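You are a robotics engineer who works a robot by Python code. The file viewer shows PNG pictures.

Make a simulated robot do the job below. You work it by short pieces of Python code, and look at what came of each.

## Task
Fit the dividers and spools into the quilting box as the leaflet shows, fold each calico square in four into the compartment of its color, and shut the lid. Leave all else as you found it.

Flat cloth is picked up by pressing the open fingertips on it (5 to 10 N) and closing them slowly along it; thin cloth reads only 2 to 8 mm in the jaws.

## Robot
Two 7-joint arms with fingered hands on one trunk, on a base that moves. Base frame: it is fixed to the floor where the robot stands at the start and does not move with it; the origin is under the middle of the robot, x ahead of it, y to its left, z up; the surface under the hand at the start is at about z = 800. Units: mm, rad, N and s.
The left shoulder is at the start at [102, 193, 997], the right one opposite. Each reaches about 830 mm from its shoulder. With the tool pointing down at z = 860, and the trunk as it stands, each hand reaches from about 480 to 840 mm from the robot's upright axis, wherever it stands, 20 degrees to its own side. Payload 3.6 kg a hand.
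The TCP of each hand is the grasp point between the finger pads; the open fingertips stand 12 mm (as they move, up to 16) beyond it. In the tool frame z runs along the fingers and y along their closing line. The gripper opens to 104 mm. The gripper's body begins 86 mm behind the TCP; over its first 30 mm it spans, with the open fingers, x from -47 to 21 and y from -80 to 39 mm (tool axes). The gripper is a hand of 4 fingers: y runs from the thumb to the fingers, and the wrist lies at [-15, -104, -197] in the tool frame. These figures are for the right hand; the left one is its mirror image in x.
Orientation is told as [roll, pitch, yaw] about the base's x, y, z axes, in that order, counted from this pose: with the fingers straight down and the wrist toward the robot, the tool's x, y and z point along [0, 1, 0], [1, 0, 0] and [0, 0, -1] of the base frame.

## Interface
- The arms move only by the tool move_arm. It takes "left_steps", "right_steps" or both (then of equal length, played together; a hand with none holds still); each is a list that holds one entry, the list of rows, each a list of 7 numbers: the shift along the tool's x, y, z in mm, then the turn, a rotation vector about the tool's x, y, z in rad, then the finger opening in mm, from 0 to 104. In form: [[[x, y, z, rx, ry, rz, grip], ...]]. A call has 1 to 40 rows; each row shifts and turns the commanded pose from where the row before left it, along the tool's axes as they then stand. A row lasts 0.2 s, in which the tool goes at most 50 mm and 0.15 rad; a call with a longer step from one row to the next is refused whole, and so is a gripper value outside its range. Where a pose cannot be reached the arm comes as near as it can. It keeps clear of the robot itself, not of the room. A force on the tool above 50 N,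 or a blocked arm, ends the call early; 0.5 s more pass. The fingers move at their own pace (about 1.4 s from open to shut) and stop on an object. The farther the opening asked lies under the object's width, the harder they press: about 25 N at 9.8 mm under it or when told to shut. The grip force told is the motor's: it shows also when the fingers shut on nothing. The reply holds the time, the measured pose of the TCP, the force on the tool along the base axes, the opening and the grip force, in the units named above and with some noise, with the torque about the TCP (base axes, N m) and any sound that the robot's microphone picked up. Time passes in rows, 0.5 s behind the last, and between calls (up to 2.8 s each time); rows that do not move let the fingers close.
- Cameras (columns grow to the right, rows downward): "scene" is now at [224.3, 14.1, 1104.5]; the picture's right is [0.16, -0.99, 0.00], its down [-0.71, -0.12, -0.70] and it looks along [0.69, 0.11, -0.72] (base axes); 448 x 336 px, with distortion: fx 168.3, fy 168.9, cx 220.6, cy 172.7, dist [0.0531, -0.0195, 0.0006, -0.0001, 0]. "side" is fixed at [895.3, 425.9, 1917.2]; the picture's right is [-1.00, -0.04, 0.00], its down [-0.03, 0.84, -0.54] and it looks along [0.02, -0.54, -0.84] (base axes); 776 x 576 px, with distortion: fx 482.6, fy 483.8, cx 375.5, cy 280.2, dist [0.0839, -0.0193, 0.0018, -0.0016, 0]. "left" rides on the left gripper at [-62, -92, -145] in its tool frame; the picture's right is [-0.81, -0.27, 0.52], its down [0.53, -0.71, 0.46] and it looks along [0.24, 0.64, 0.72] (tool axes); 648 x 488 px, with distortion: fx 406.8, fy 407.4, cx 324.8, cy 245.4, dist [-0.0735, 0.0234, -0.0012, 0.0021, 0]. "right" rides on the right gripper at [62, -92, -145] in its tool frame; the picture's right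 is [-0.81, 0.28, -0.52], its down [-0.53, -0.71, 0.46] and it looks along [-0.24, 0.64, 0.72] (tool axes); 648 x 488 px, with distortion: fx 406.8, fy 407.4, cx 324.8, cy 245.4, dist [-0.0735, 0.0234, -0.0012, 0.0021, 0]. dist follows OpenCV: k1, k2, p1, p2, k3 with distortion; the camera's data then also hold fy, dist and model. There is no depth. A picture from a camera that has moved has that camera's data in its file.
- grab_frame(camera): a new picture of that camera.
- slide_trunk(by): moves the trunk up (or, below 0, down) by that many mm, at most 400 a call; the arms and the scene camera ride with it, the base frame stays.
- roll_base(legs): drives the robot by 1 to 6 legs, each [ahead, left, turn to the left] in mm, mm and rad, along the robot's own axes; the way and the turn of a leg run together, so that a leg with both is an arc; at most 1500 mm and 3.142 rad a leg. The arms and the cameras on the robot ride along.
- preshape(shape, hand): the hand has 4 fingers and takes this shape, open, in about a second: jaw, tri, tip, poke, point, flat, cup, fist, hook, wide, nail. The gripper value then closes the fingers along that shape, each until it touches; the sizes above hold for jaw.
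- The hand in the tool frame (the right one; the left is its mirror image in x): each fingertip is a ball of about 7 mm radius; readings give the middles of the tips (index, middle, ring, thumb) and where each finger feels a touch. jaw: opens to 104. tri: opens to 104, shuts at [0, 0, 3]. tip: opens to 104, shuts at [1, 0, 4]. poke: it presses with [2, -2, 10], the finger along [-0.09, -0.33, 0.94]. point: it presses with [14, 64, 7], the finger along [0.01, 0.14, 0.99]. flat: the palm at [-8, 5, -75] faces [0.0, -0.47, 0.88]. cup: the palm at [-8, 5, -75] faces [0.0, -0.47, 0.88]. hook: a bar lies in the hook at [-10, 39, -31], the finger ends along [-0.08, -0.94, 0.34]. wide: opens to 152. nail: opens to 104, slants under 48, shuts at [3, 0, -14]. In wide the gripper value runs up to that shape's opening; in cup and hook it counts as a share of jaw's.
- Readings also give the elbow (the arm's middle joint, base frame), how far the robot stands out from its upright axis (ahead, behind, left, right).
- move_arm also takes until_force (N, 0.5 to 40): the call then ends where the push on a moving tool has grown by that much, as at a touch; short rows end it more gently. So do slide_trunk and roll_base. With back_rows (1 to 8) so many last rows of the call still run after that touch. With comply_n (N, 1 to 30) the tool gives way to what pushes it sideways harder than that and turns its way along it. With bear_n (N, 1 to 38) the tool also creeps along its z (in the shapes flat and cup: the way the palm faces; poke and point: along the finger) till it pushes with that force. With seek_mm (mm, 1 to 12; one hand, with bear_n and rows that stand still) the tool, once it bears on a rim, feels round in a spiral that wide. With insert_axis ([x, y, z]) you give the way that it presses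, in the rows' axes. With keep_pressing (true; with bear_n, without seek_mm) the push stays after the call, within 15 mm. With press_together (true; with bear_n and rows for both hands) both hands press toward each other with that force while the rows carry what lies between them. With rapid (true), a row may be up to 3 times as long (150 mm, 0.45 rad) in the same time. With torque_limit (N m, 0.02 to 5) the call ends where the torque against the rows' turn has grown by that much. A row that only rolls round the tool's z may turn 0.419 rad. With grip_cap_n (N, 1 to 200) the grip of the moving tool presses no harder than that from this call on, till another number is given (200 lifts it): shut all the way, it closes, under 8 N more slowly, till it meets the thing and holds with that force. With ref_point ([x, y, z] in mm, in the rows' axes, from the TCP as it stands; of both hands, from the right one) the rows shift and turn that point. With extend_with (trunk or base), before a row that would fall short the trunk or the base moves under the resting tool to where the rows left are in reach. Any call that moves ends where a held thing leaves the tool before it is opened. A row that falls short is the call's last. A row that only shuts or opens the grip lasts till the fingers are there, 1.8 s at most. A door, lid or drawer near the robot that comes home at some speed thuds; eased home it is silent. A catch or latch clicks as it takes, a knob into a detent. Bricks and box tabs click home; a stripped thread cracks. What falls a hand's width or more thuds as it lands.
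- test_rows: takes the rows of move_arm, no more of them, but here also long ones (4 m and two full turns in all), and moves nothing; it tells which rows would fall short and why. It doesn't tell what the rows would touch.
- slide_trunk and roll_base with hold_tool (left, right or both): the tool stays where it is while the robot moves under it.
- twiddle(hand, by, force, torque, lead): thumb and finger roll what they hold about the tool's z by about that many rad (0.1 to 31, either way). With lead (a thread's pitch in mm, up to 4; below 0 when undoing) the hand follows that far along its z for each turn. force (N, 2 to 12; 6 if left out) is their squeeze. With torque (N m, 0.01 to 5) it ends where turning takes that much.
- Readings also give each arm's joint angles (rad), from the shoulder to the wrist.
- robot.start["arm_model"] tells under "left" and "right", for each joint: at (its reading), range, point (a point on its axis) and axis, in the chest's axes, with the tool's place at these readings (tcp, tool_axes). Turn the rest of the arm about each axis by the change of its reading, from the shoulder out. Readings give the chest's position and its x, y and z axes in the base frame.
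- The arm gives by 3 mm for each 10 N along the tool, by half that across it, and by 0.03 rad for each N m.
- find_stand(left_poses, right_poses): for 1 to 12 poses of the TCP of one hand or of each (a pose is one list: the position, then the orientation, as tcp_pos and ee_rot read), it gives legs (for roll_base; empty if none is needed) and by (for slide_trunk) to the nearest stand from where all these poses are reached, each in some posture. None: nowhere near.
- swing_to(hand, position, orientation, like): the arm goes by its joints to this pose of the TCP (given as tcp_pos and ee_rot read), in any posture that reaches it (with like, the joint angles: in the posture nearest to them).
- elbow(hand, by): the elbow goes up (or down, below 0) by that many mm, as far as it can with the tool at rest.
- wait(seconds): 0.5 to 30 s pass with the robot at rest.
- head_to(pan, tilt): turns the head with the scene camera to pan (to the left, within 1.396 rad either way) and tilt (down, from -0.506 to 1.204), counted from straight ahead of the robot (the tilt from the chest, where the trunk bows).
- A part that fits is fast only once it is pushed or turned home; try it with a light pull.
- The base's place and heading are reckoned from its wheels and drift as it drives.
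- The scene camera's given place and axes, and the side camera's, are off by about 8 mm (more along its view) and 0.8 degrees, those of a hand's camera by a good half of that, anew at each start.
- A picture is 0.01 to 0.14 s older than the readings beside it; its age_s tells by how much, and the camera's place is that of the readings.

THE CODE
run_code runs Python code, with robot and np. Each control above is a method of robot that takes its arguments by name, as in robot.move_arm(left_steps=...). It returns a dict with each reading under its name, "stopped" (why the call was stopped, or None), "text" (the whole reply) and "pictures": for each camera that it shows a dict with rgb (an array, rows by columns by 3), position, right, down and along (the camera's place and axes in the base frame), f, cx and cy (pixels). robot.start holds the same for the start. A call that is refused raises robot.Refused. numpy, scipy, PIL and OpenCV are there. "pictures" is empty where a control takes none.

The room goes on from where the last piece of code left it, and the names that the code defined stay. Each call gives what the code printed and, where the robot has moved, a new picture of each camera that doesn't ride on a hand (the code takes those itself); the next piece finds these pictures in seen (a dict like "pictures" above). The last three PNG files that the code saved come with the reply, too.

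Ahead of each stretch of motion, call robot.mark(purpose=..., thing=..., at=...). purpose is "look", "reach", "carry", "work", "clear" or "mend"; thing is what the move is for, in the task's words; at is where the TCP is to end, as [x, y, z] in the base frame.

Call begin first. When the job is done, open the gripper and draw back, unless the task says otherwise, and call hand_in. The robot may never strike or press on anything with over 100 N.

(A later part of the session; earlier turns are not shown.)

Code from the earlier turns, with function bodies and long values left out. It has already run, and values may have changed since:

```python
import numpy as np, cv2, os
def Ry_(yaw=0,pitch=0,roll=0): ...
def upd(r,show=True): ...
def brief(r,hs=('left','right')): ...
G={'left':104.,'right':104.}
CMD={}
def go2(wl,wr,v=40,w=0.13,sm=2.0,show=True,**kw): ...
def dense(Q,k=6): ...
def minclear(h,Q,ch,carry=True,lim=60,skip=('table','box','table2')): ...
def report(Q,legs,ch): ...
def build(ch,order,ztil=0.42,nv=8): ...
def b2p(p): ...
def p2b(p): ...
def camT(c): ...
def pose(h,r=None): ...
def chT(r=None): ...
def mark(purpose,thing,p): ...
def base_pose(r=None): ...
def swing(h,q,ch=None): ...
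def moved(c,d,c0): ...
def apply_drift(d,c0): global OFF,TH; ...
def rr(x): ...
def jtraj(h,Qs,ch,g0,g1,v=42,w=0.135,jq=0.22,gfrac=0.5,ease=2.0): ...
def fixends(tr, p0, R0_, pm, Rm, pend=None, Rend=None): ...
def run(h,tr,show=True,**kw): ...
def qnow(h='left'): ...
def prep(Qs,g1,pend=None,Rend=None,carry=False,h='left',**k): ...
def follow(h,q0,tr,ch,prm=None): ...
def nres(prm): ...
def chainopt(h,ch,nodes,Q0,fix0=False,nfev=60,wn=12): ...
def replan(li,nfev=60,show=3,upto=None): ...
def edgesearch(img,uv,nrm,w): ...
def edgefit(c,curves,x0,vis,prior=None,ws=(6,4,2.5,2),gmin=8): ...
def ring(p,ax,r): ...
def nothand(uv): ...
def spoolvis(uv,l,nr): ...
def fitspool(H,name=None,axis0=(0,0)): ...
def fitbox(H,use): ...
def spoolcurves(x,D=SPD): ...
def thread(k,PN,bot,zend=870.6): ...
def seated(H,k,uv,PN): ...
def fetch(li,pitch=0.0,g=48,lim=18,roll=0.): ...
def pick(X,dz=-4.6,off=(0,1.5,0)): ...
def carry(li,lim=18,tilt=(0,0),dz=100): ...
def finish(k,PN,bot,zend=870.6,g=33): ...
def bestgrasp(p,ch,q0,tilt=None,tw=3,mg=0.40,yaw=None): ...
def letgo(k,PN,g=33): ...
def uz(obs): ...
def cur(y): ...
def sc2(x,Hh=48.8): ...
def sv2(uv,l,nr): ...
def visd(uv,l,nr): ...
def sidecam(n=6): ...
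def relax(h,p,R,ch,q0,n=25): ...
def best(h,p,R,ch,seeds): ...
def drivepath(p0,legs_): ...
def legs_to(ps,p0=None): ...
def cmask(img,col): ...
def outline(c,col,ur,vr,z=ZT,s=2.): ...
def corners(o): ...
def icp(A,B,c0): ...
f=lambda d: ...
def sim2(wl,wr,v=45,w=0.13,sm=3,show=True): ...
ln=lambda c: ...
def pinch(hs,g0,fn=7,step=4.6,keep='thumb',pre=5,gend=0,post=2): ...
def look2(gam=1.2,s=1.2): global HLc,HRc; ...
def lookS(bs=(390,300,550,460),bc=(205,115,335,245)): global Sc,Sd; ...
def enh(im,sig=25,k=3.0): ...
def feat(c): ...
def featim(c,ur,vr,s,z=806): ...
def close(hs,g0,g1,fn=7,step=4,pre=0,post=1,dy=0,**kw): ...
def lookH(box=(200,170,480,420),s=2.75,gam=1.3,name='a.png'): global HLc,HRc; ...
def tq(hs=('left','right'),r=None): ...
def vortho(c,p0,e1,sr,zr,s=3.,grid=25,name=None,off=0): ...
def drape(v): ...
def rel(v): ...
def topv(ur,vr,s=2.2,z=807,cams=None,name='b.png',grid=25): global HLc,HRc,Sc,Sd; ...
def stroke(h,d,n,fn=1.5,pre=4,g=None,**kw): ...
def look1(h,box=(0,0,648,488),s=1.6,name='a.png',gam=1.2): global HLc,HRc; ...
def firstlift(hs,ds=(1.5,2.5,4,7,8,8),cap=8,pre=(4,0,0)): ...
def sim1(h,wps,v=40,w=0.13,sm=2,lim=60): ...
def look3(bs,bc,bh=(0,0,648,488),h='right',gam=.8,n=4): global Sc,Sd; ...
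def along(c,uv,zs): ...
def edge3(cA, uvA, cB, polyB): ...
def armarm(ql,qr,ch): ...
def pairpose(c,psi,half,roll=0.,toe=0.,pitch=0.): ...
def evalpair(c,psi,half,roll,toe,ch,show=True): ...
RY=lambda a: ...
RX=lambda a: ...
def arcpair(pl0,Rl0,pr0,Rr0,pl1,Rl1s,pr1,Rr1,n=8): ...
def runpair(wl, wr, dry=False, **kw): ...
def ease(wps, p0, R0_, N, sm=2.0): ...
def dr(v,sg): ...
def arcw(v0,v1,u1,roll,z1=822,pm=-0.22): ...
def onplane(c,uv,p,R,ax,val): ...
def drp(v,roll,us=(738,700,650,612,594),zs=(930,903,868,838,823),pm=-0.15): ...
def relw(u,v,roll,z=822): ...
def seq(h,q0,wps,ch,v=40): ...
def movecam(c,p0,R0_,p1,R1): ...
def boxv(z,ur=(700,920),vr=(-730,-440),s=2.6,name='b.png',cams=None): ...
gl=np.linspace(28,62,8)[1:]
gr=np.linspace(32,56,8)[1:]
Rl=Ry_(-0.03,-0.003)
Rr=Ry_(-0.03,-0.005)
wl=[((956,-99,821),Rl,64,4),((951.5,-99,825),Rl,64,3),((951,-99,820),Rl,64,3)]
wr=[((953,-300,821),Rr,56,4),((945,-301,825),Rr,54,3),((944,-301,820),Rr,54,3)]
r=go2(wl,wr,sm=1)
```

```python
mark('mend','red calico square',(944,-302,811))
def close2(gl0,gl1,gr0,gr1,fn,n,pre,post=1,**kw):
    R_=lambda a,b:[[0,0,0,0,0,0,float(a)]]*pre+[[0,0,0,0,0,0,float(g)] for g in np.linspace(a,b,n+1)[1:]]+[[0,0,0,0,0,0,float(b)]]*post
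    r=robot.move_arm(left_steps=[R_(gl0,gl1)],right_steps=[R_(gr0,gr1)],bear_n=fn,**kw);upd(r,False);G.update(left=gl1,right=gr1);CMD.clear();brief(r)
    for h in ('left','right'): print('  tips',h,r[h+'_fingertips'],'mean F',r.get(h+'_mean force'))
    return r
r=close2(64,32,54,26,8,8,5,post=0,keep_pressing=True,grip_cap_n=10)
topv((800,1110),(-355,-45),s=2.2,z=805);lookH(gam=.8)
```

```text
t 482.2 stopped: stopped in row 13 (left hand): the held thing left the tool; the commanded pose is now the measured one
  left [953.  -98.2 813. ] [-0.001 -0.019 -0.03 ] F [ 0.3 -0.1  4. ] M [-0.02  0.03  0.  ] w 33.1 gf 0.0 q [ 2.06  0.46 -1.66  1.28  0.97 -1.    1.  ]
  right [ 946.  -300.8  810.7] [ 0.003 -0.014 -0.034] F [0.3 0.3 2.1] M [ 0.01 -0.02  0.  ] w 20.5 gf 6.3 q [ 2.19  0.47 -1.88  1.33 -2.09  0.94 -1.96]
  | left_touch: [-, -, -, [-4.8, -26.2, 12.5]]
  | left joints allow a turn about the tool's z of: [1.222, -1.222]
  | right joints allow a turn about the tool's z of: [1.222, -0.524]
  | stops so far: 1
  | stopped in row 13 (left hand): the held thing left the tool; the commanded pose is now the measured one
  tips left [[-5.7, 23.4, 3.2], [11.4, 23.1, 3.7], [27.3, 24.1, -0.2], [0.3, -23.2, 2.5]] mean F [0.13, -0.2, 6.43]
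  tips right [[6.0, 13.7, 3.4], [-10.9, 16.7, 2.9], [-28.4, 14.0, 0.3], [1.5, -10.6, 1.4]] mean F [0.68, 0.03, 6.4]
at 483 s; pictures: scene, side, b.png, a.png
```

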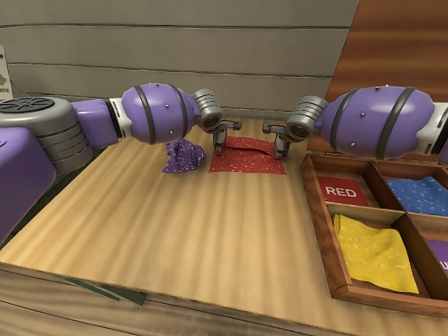

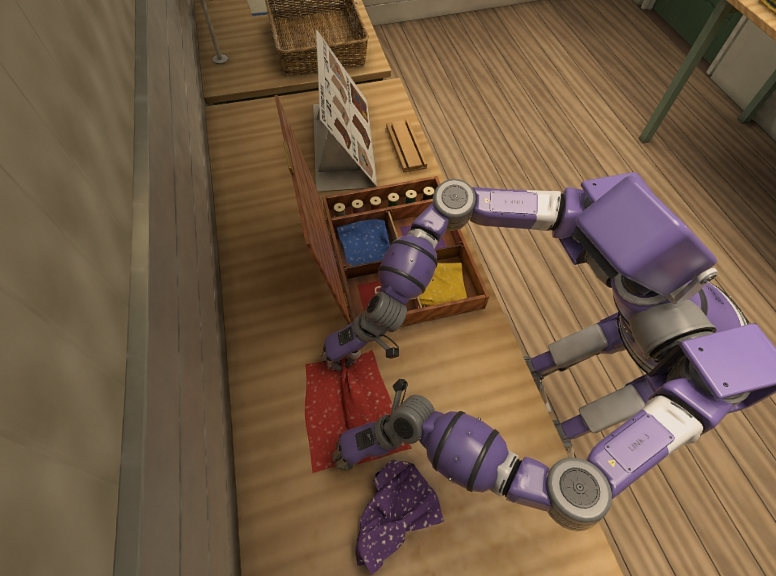

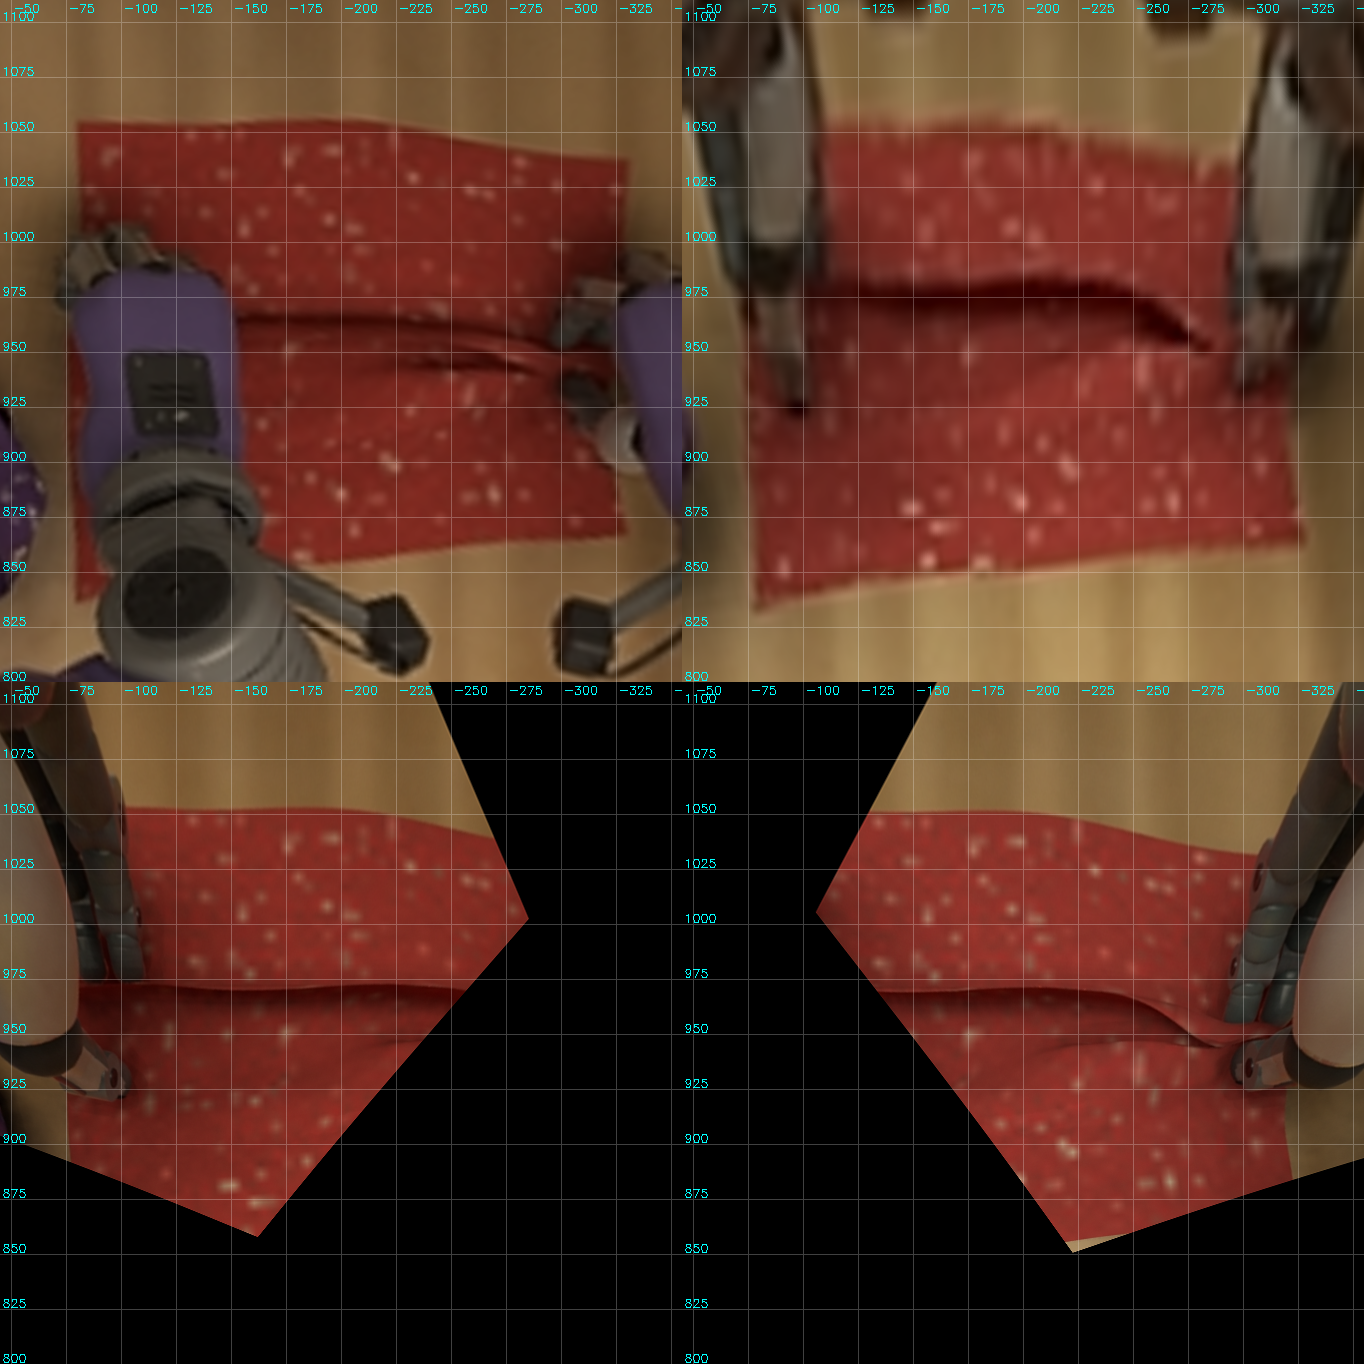

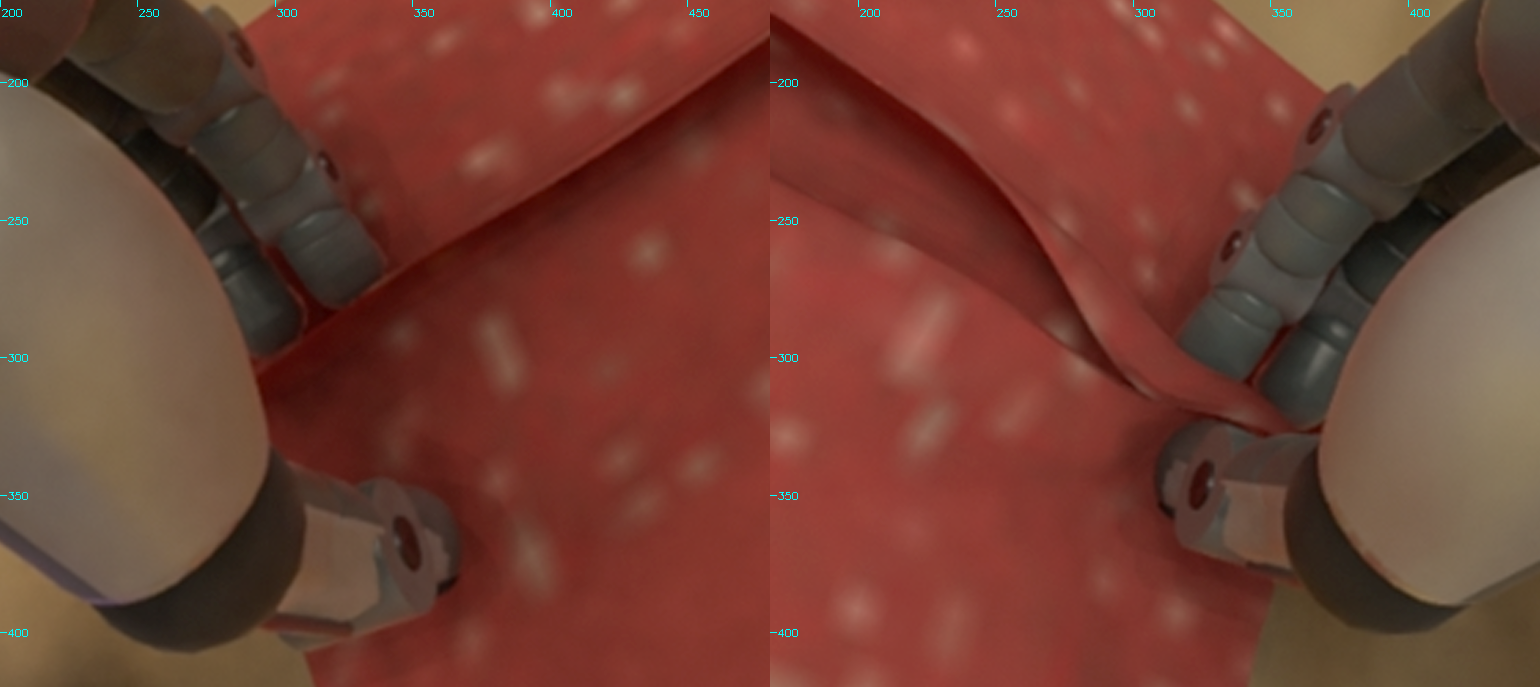

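```python
mark('mend','red calico square',(946,-301,811))
r=close2(33,8,24,10,5.5,12,2,post=1,keep_pressing=True,grip_cap_n=9)
topv((800,1110),(-355,-45),s=2.2,z=805);lookH(gam=.8)
```

```text
t 489.2 stopped: None
  left [953.1 -99.  811.6] [-0.004 -0.023 -0.026] F [0.9 0.5 6.4] M [-0.07 -0.04 -0.02] w 10.2 gf 6.5 q [ 2.05  0.45 -1.65  1.27  0.96 -0.99  1.  ]
  right [ 945.3 -301.7  812.2] [ 0.003 -0.012 -0.036] F [ 0.6 -0.6  5.1] M [ 0.04 -0.03 -0.01] w 9.3 gf 2.9 q [ 2.19  0.47 -1.88  1.33 -2.09  0.94 -1.96]
  | left joints allow a turn about the tool's z of: [1.222, -1.222]
  | right joints allow a turn about the tool's z of: [1.222, -0.524]
  | stops so far: 1
  tips left [[-5.8, 9.6, 2.7], [11.1, 11.8, 2.8], [26.5, 8.0, 0.7], [-1.5, -5.9, 0.8]] mean F [0.53, 0.27, 5.4]
  tips right [[6.2, 7.3, 2.4], [-11.6, 10.9, 3.0], [-27.8, 7.0, 1.9], [1.2, -8.2, 1.0]] mean F [0.69, 0.05, 5.25]
at 490 s; pictures: scene, side, b.png, a.png
```

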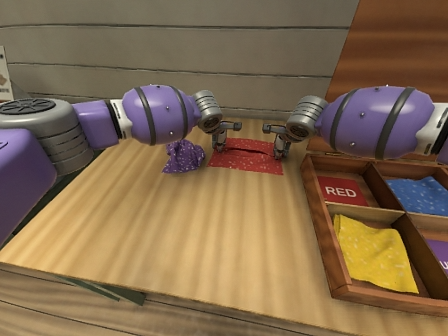

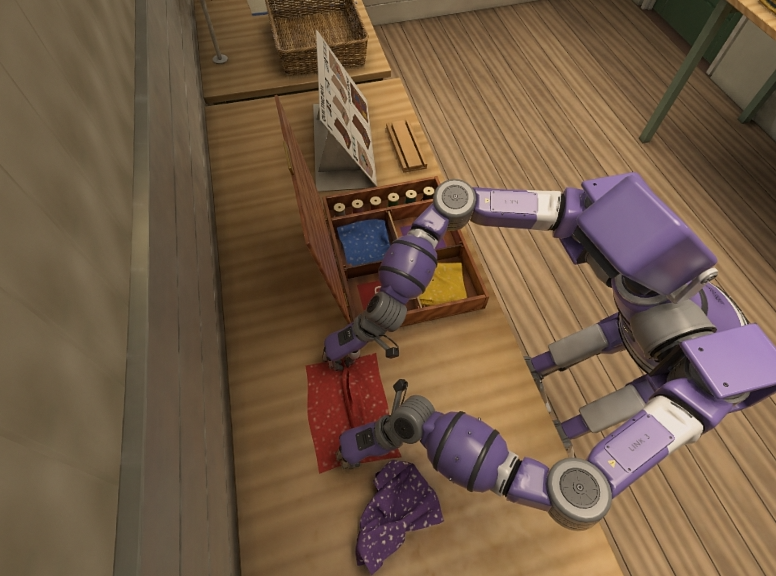

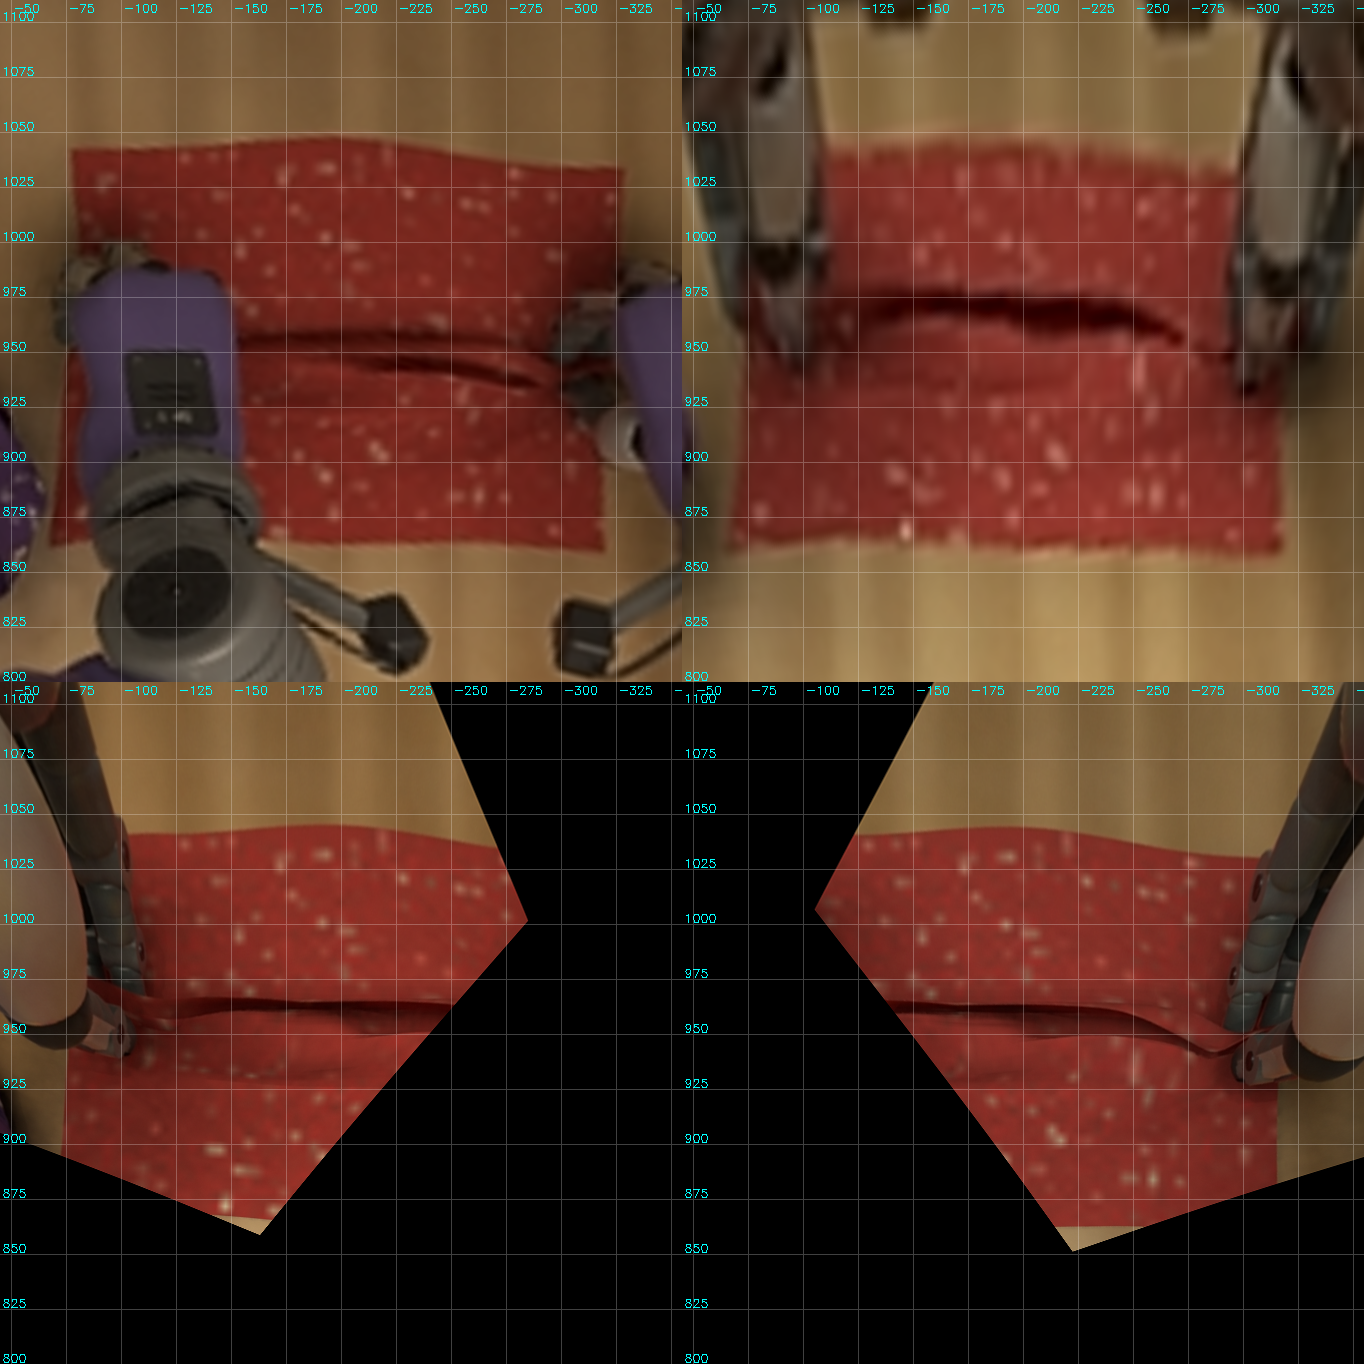

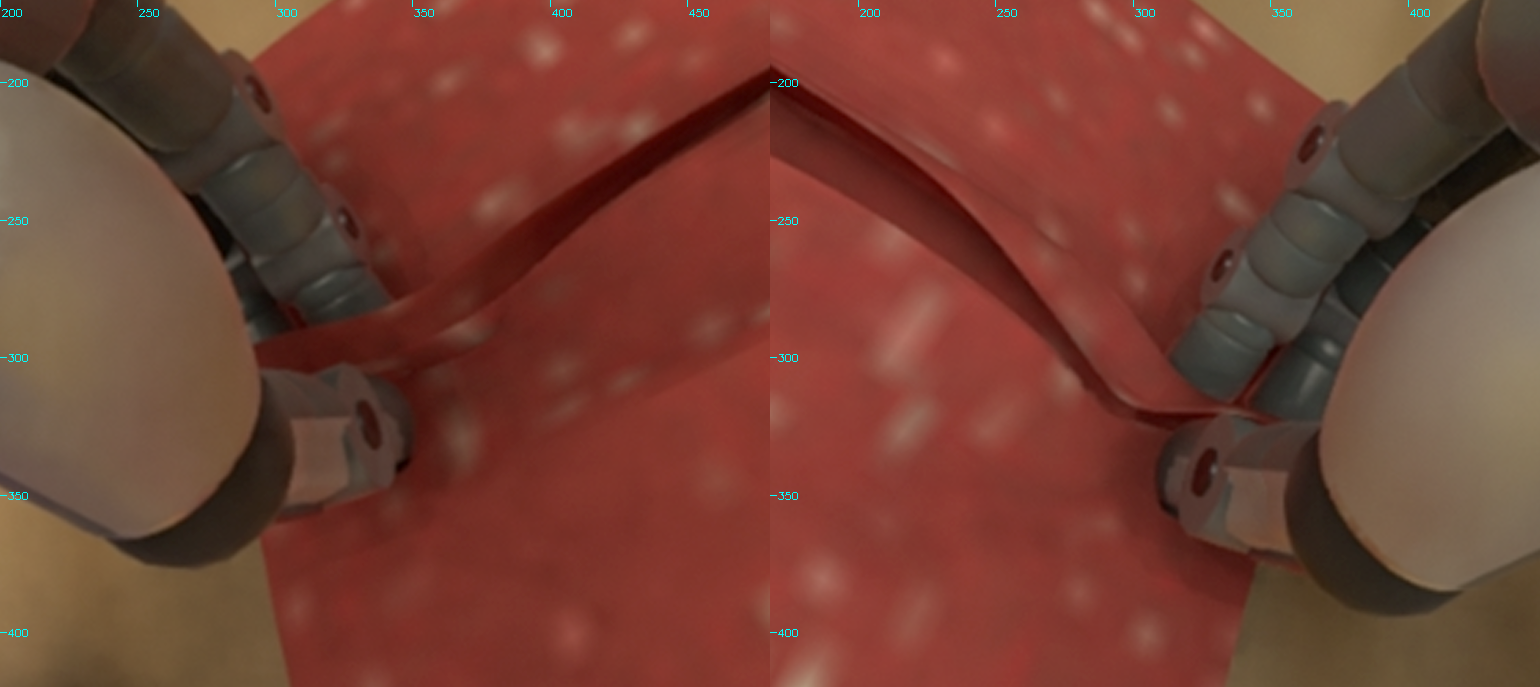

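```python
mark('work','red calico square',(946,-301,842))
r=firstlift(['left','right'],pre=(5,0,0,0),cap=9)
topv((800,1110),(-355,-45),s=2.2,z=805);lookH(gam=.8)
```

```text
t 492.3 stopped: None
  left [950.4 -96.1 838. ] [ 0.001 -0.015 -0.029] F [-0.4  0.4  0.4] M [ 0.03 -0.01  0.  ] w 5.2 gf 9.3 q [ 2.09  0.47 -1.62  1.31  1.   -1.05  0.97]
  right [ 944.4 -303.4  837.8] [ 0.003 -0.01  -0.034] F [-0.4  0.1 -0.8] M [ 0.    0.   -0.02] w 4.9 gf 9.0 q [ 2.23  0.48 -1.86  1.36 -2.05  0.98 -2.  ]
  | left joints allow a turn about the tool's z of: [1.222, -1.222]
  | right joints allow a turn about the tool's z of: [1.222, -0.524]
  | stops so far: 1
  tips left [[-5.9, 9.7, 2.8], [10.8, 10.1, 2.7], [26.4, 5.7, -0.1], [-0.5, -6.0, 1.2]]
  tips right [[5.7, 7.6, 4.1], [-10.9, 7.9, 4.0], [-28.1, 4.0, 1.3], [1.4, -7.0, 2.0]]
at 492 s; pictures: scene, side, b.png, a.png
```

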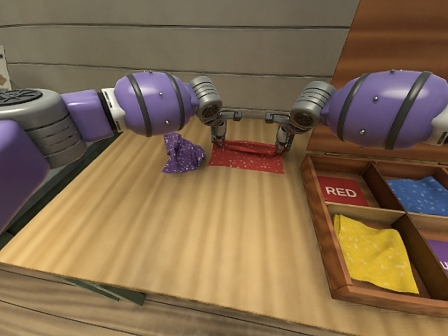

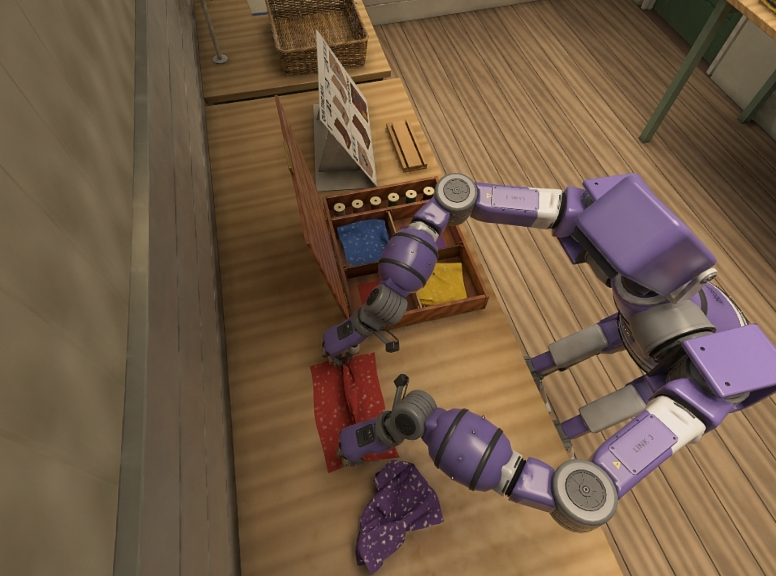

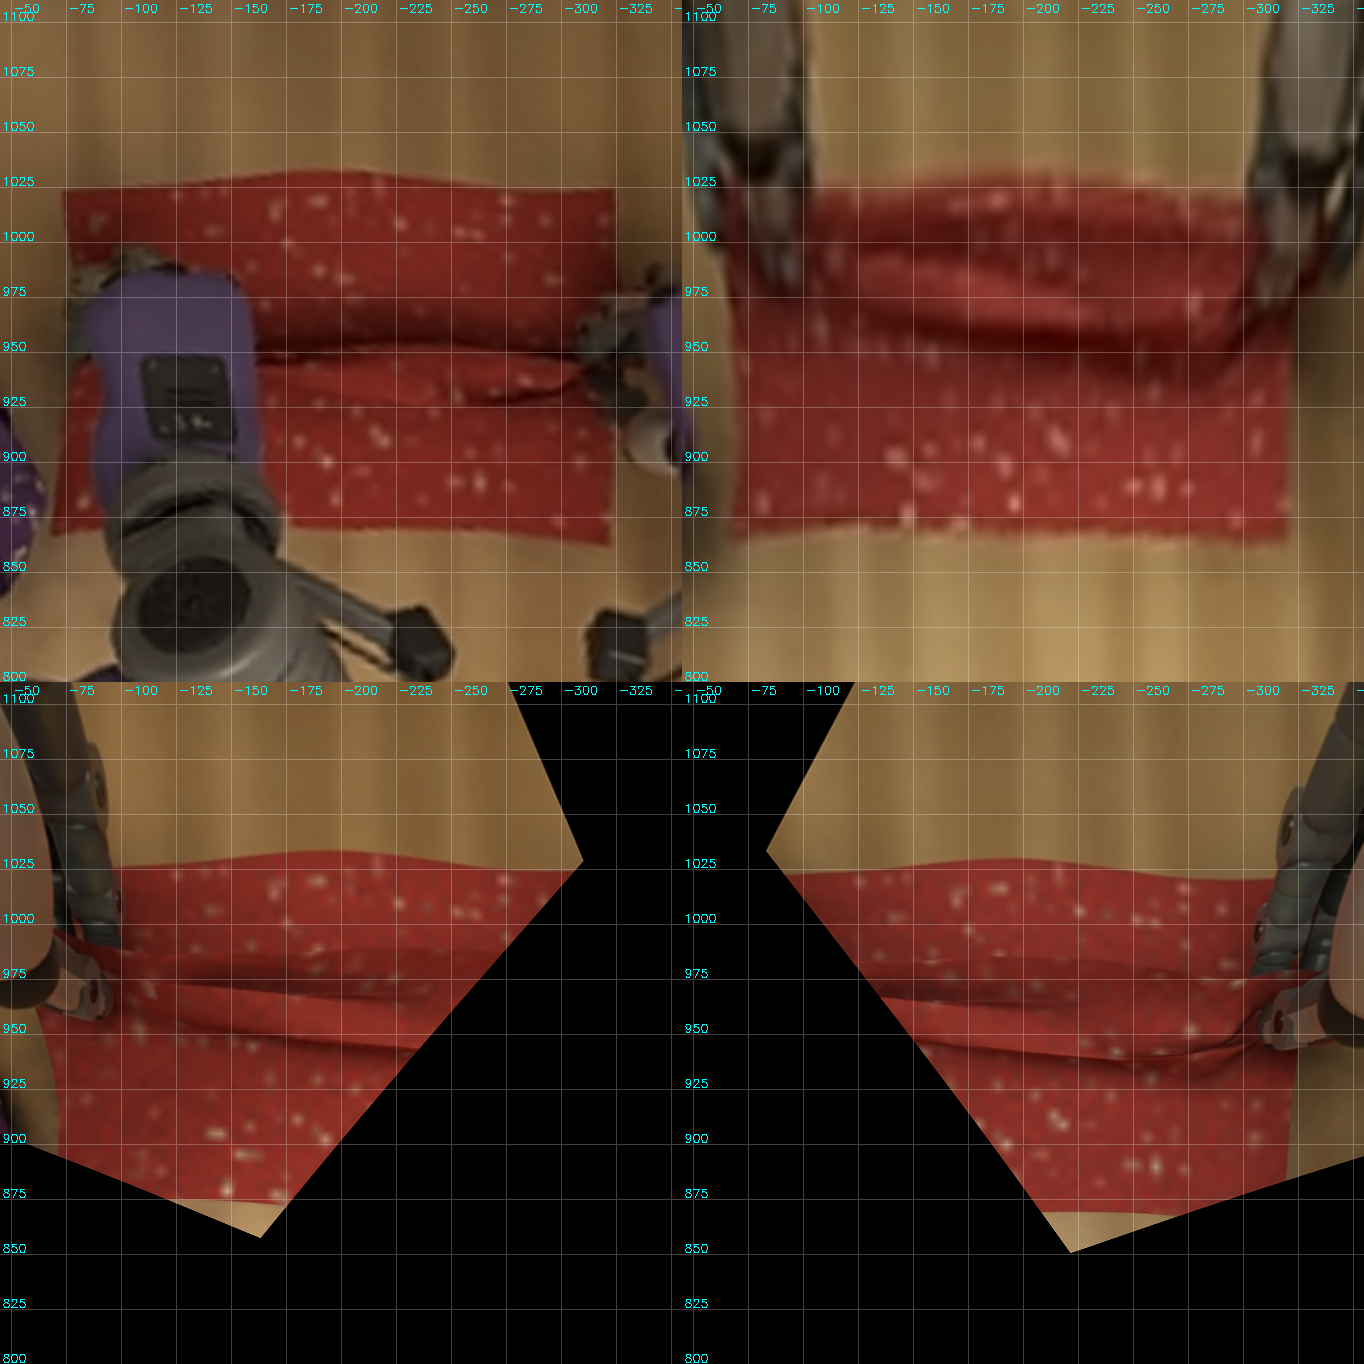

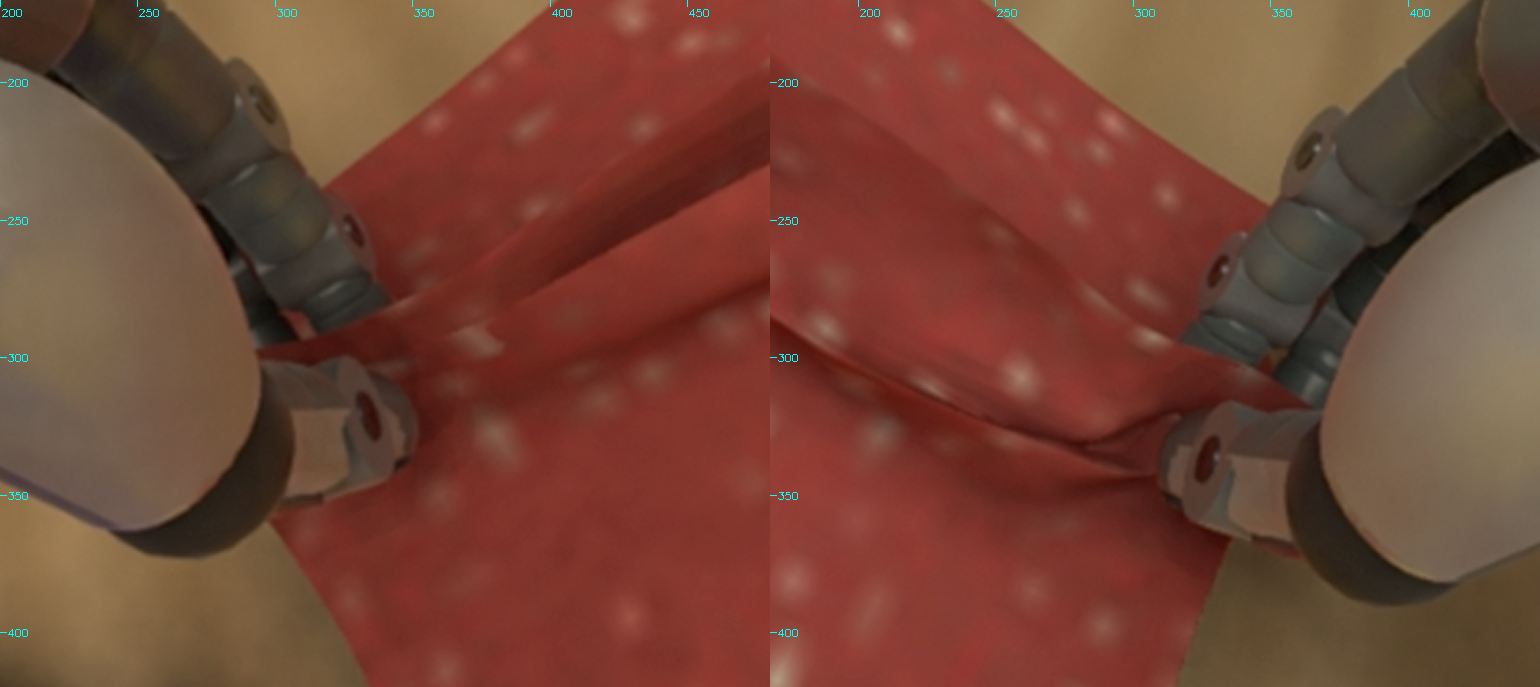

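```python
R0f=Ry_(-0.03,0)
wl=[((950,-97,890),R0f,0,14),((945,-97,942),Ry_(0,0),0,16)]
wr=[((944,-302.5,890),R0f,0,14),((945,-302.5,942),Ry_(0,0),0,16)]
o=sim2(wl,wr,v=32,sm=2)
mark('carry','red calico square',(945,-302,942))
r=go2(wl,wr,v=32,sm=2)
look2(gam=.8);lookS((290,300,450,460),(180,100,320,220))
```

```text
left 9 rows {'marg': 0.71} err 0.0 [ 2.26  0.48 -1.55  1.33  1.15 -1.24  0.91]
right 9 rows {'lid': (24, 0, 2), 'box': (56, 0, 2), 'marg': 0.57} err 0.0 [ 2.4   0.49 -1.78  1.35 -1.86  1.12 -2.17]
arm-arm 25 ['every row is in reach', 'left fingertips at the last pose, as now bent (base frame): [[935.0, 149.0, 938.0], [931.0, 166.0, 939.0], [922.0, 180.0, 942.0], [919.0, 150.0, 940.0]]', 'right fingertips at the last pose, as now bent (base frame): [[986.0, -34.0, 939.0], [991.0, -50.0, 940.0], [991.0, -68.0, 942.0], [973.0, -43.0, 941.0]]']
t 494.6 stopped: None
  left [947.2 -99.7 940.9] [ 0.001 -0.002 -0.004] F [ 0.6  0.8 -0.6] M [0.01 0.03 0.01] w 5.2 gf 9.2 q [ 2.25  0.46 -1.55  1.31  1.14 -1.24  0.91]
  right [ 946.2 -301.7  943.7] [ 0.002  0.006 -0.004] F [0.4 0.8 0.4] M [ 0.04  0.02 -0.01] w 4.8 gf 9.7 q [ 2.39  0.49 -1.77  1.33 -1.86  1.13 -2.19]
  | left joints allow a turn about the tool's z of: [1.222, -1.222]
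  | right joints allow a turn about the tool's z of: [1.396, -0.524]
  | stops so far: 1
at 495 s; pictures: scene, side, a.png, b.png
```

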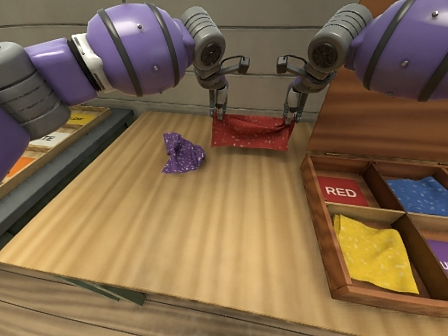

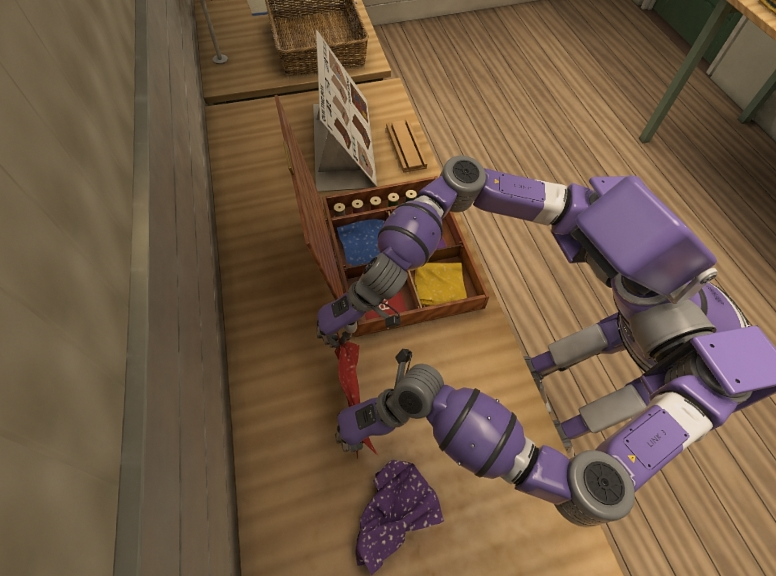

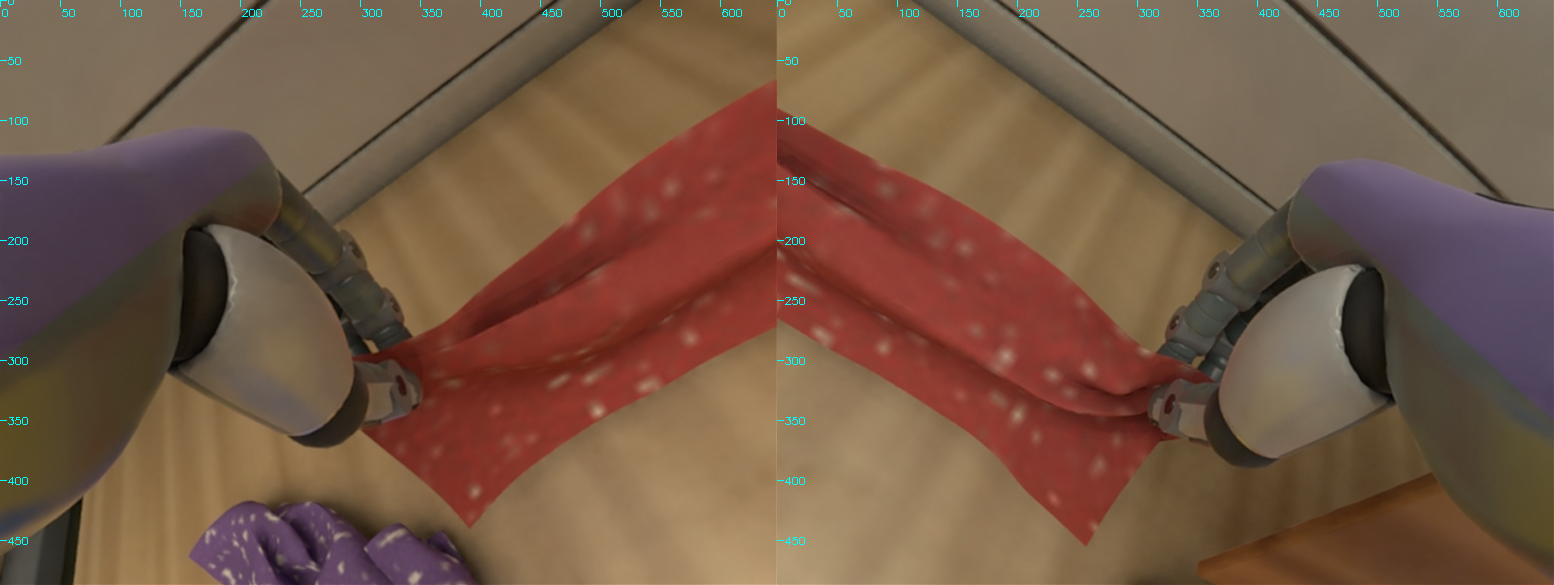

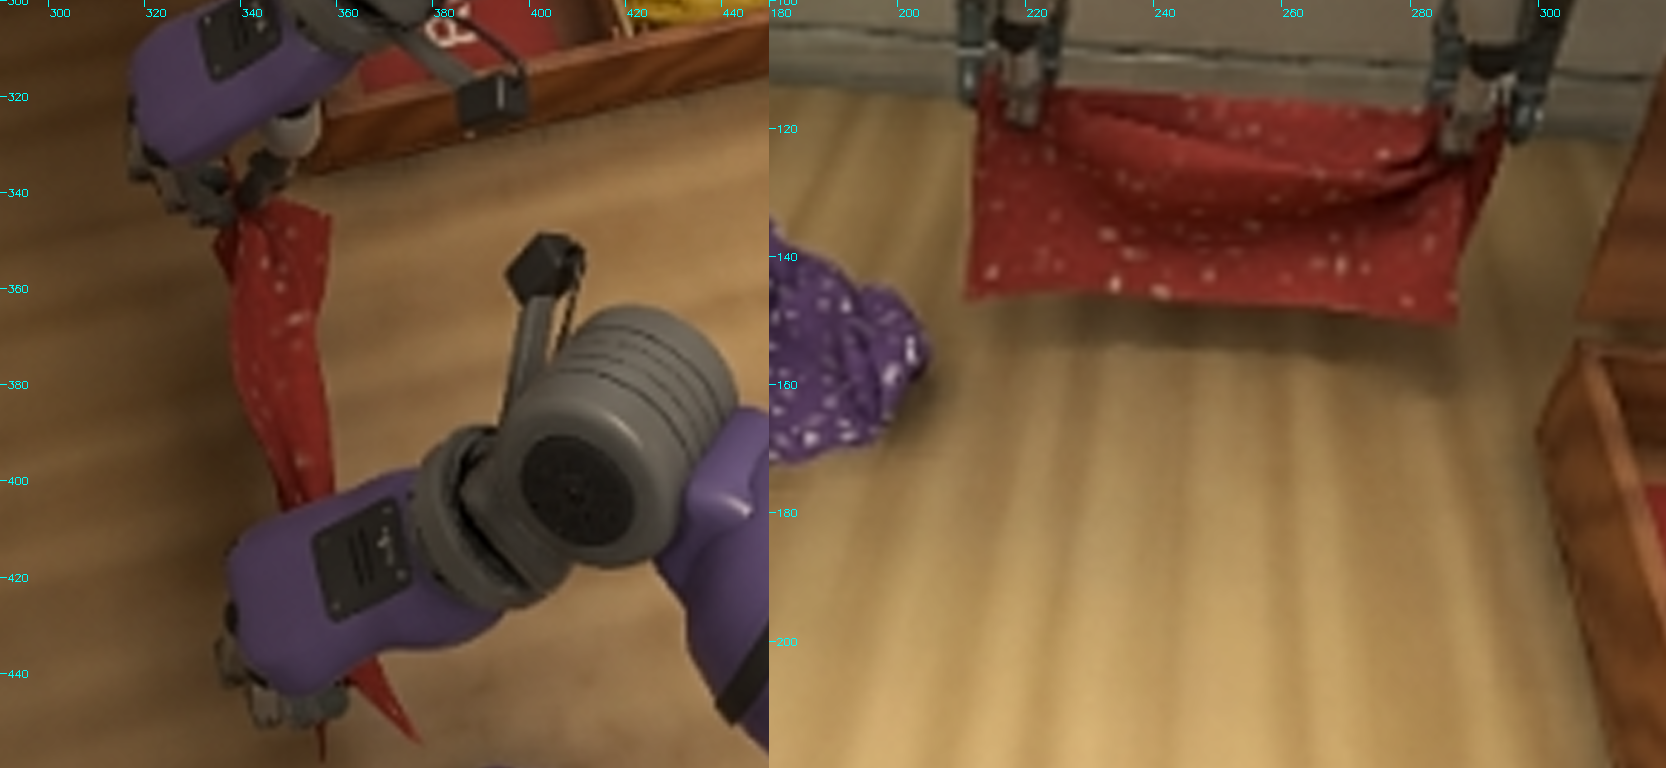

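```python
us=(915,860,805,768,752);zs=(912,893,862,836,823)
wl=drp(-96,-0.05,us,zs);wr=drp(-303,0.05,us,zs)
o=sim2(wl,wr,v=25,sm=2)
mark('work','red calico square',(752,-303,823))
r=go2(wl,wr,v=25,sm=2)
topv((710,910),(-345,-45),s=2.6);lookH(gam=.8)
```

```text
left 16 rows {'table': (46, 15, 1), 'marg': 0.21} err 0.0 [ 1.99  0.85 -1.71  2.31  0.51 -1.38  1.62]
right 16 rows {'lid': (22, 1, 2), 'table': (46, 15, 1), 'box': (25, 15, 1), 'marg': 0.2} err 0.0 [ 2.21  0.83 -1.95  2.32 -2.61  1.3  -1.38]
arm-arm 27 ['every row is in reach', 'left fingertips at the last pose, as now bent (base frame): [[749.0, 96.0, 821.0], [746.0, 113.0, 821.0], [736.0, 127.0, 823.0], [734.0, 97.0, 821.0]]', 'right fingertips at the last pose, as now bent (base frame): [[801.0, -88.0, 822.0], [806.0, -104.0, 823.0], [806.0, -122.0, 823.0], [788.0, -97.0, 822.0]]']
t 498.4 stopped: None
  left [753.4 -97.6 822.5] [-0.05  -0.145  0.003] F [-0.1  0.6  0. ] M [-0.02 -0.04  0.04] w 5.2 gf 8.5 q [ 2.02  0.83 -1.73  2.3   0.52 -1.38  1.64]
  right [ 752.8 -301.6  824.8] [ 0.053 -0.143 -0.001] F [ 0.6 -0.1 -0.2] M [-0.01 -0.02  0.01] w 4.8 gf 8.2 q [ 2.22  0.83 -1.95  2.31 -2.59  1.29 -1.39]
  | left joints allow a turn about the tool's z of: [1.047, -1.571]
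  | right joints allow a turn about the tool's z of: [5.061, -1.047]
  | stops so far: 1
at 498 s; pictures: scene, side, b.png, a.png
```

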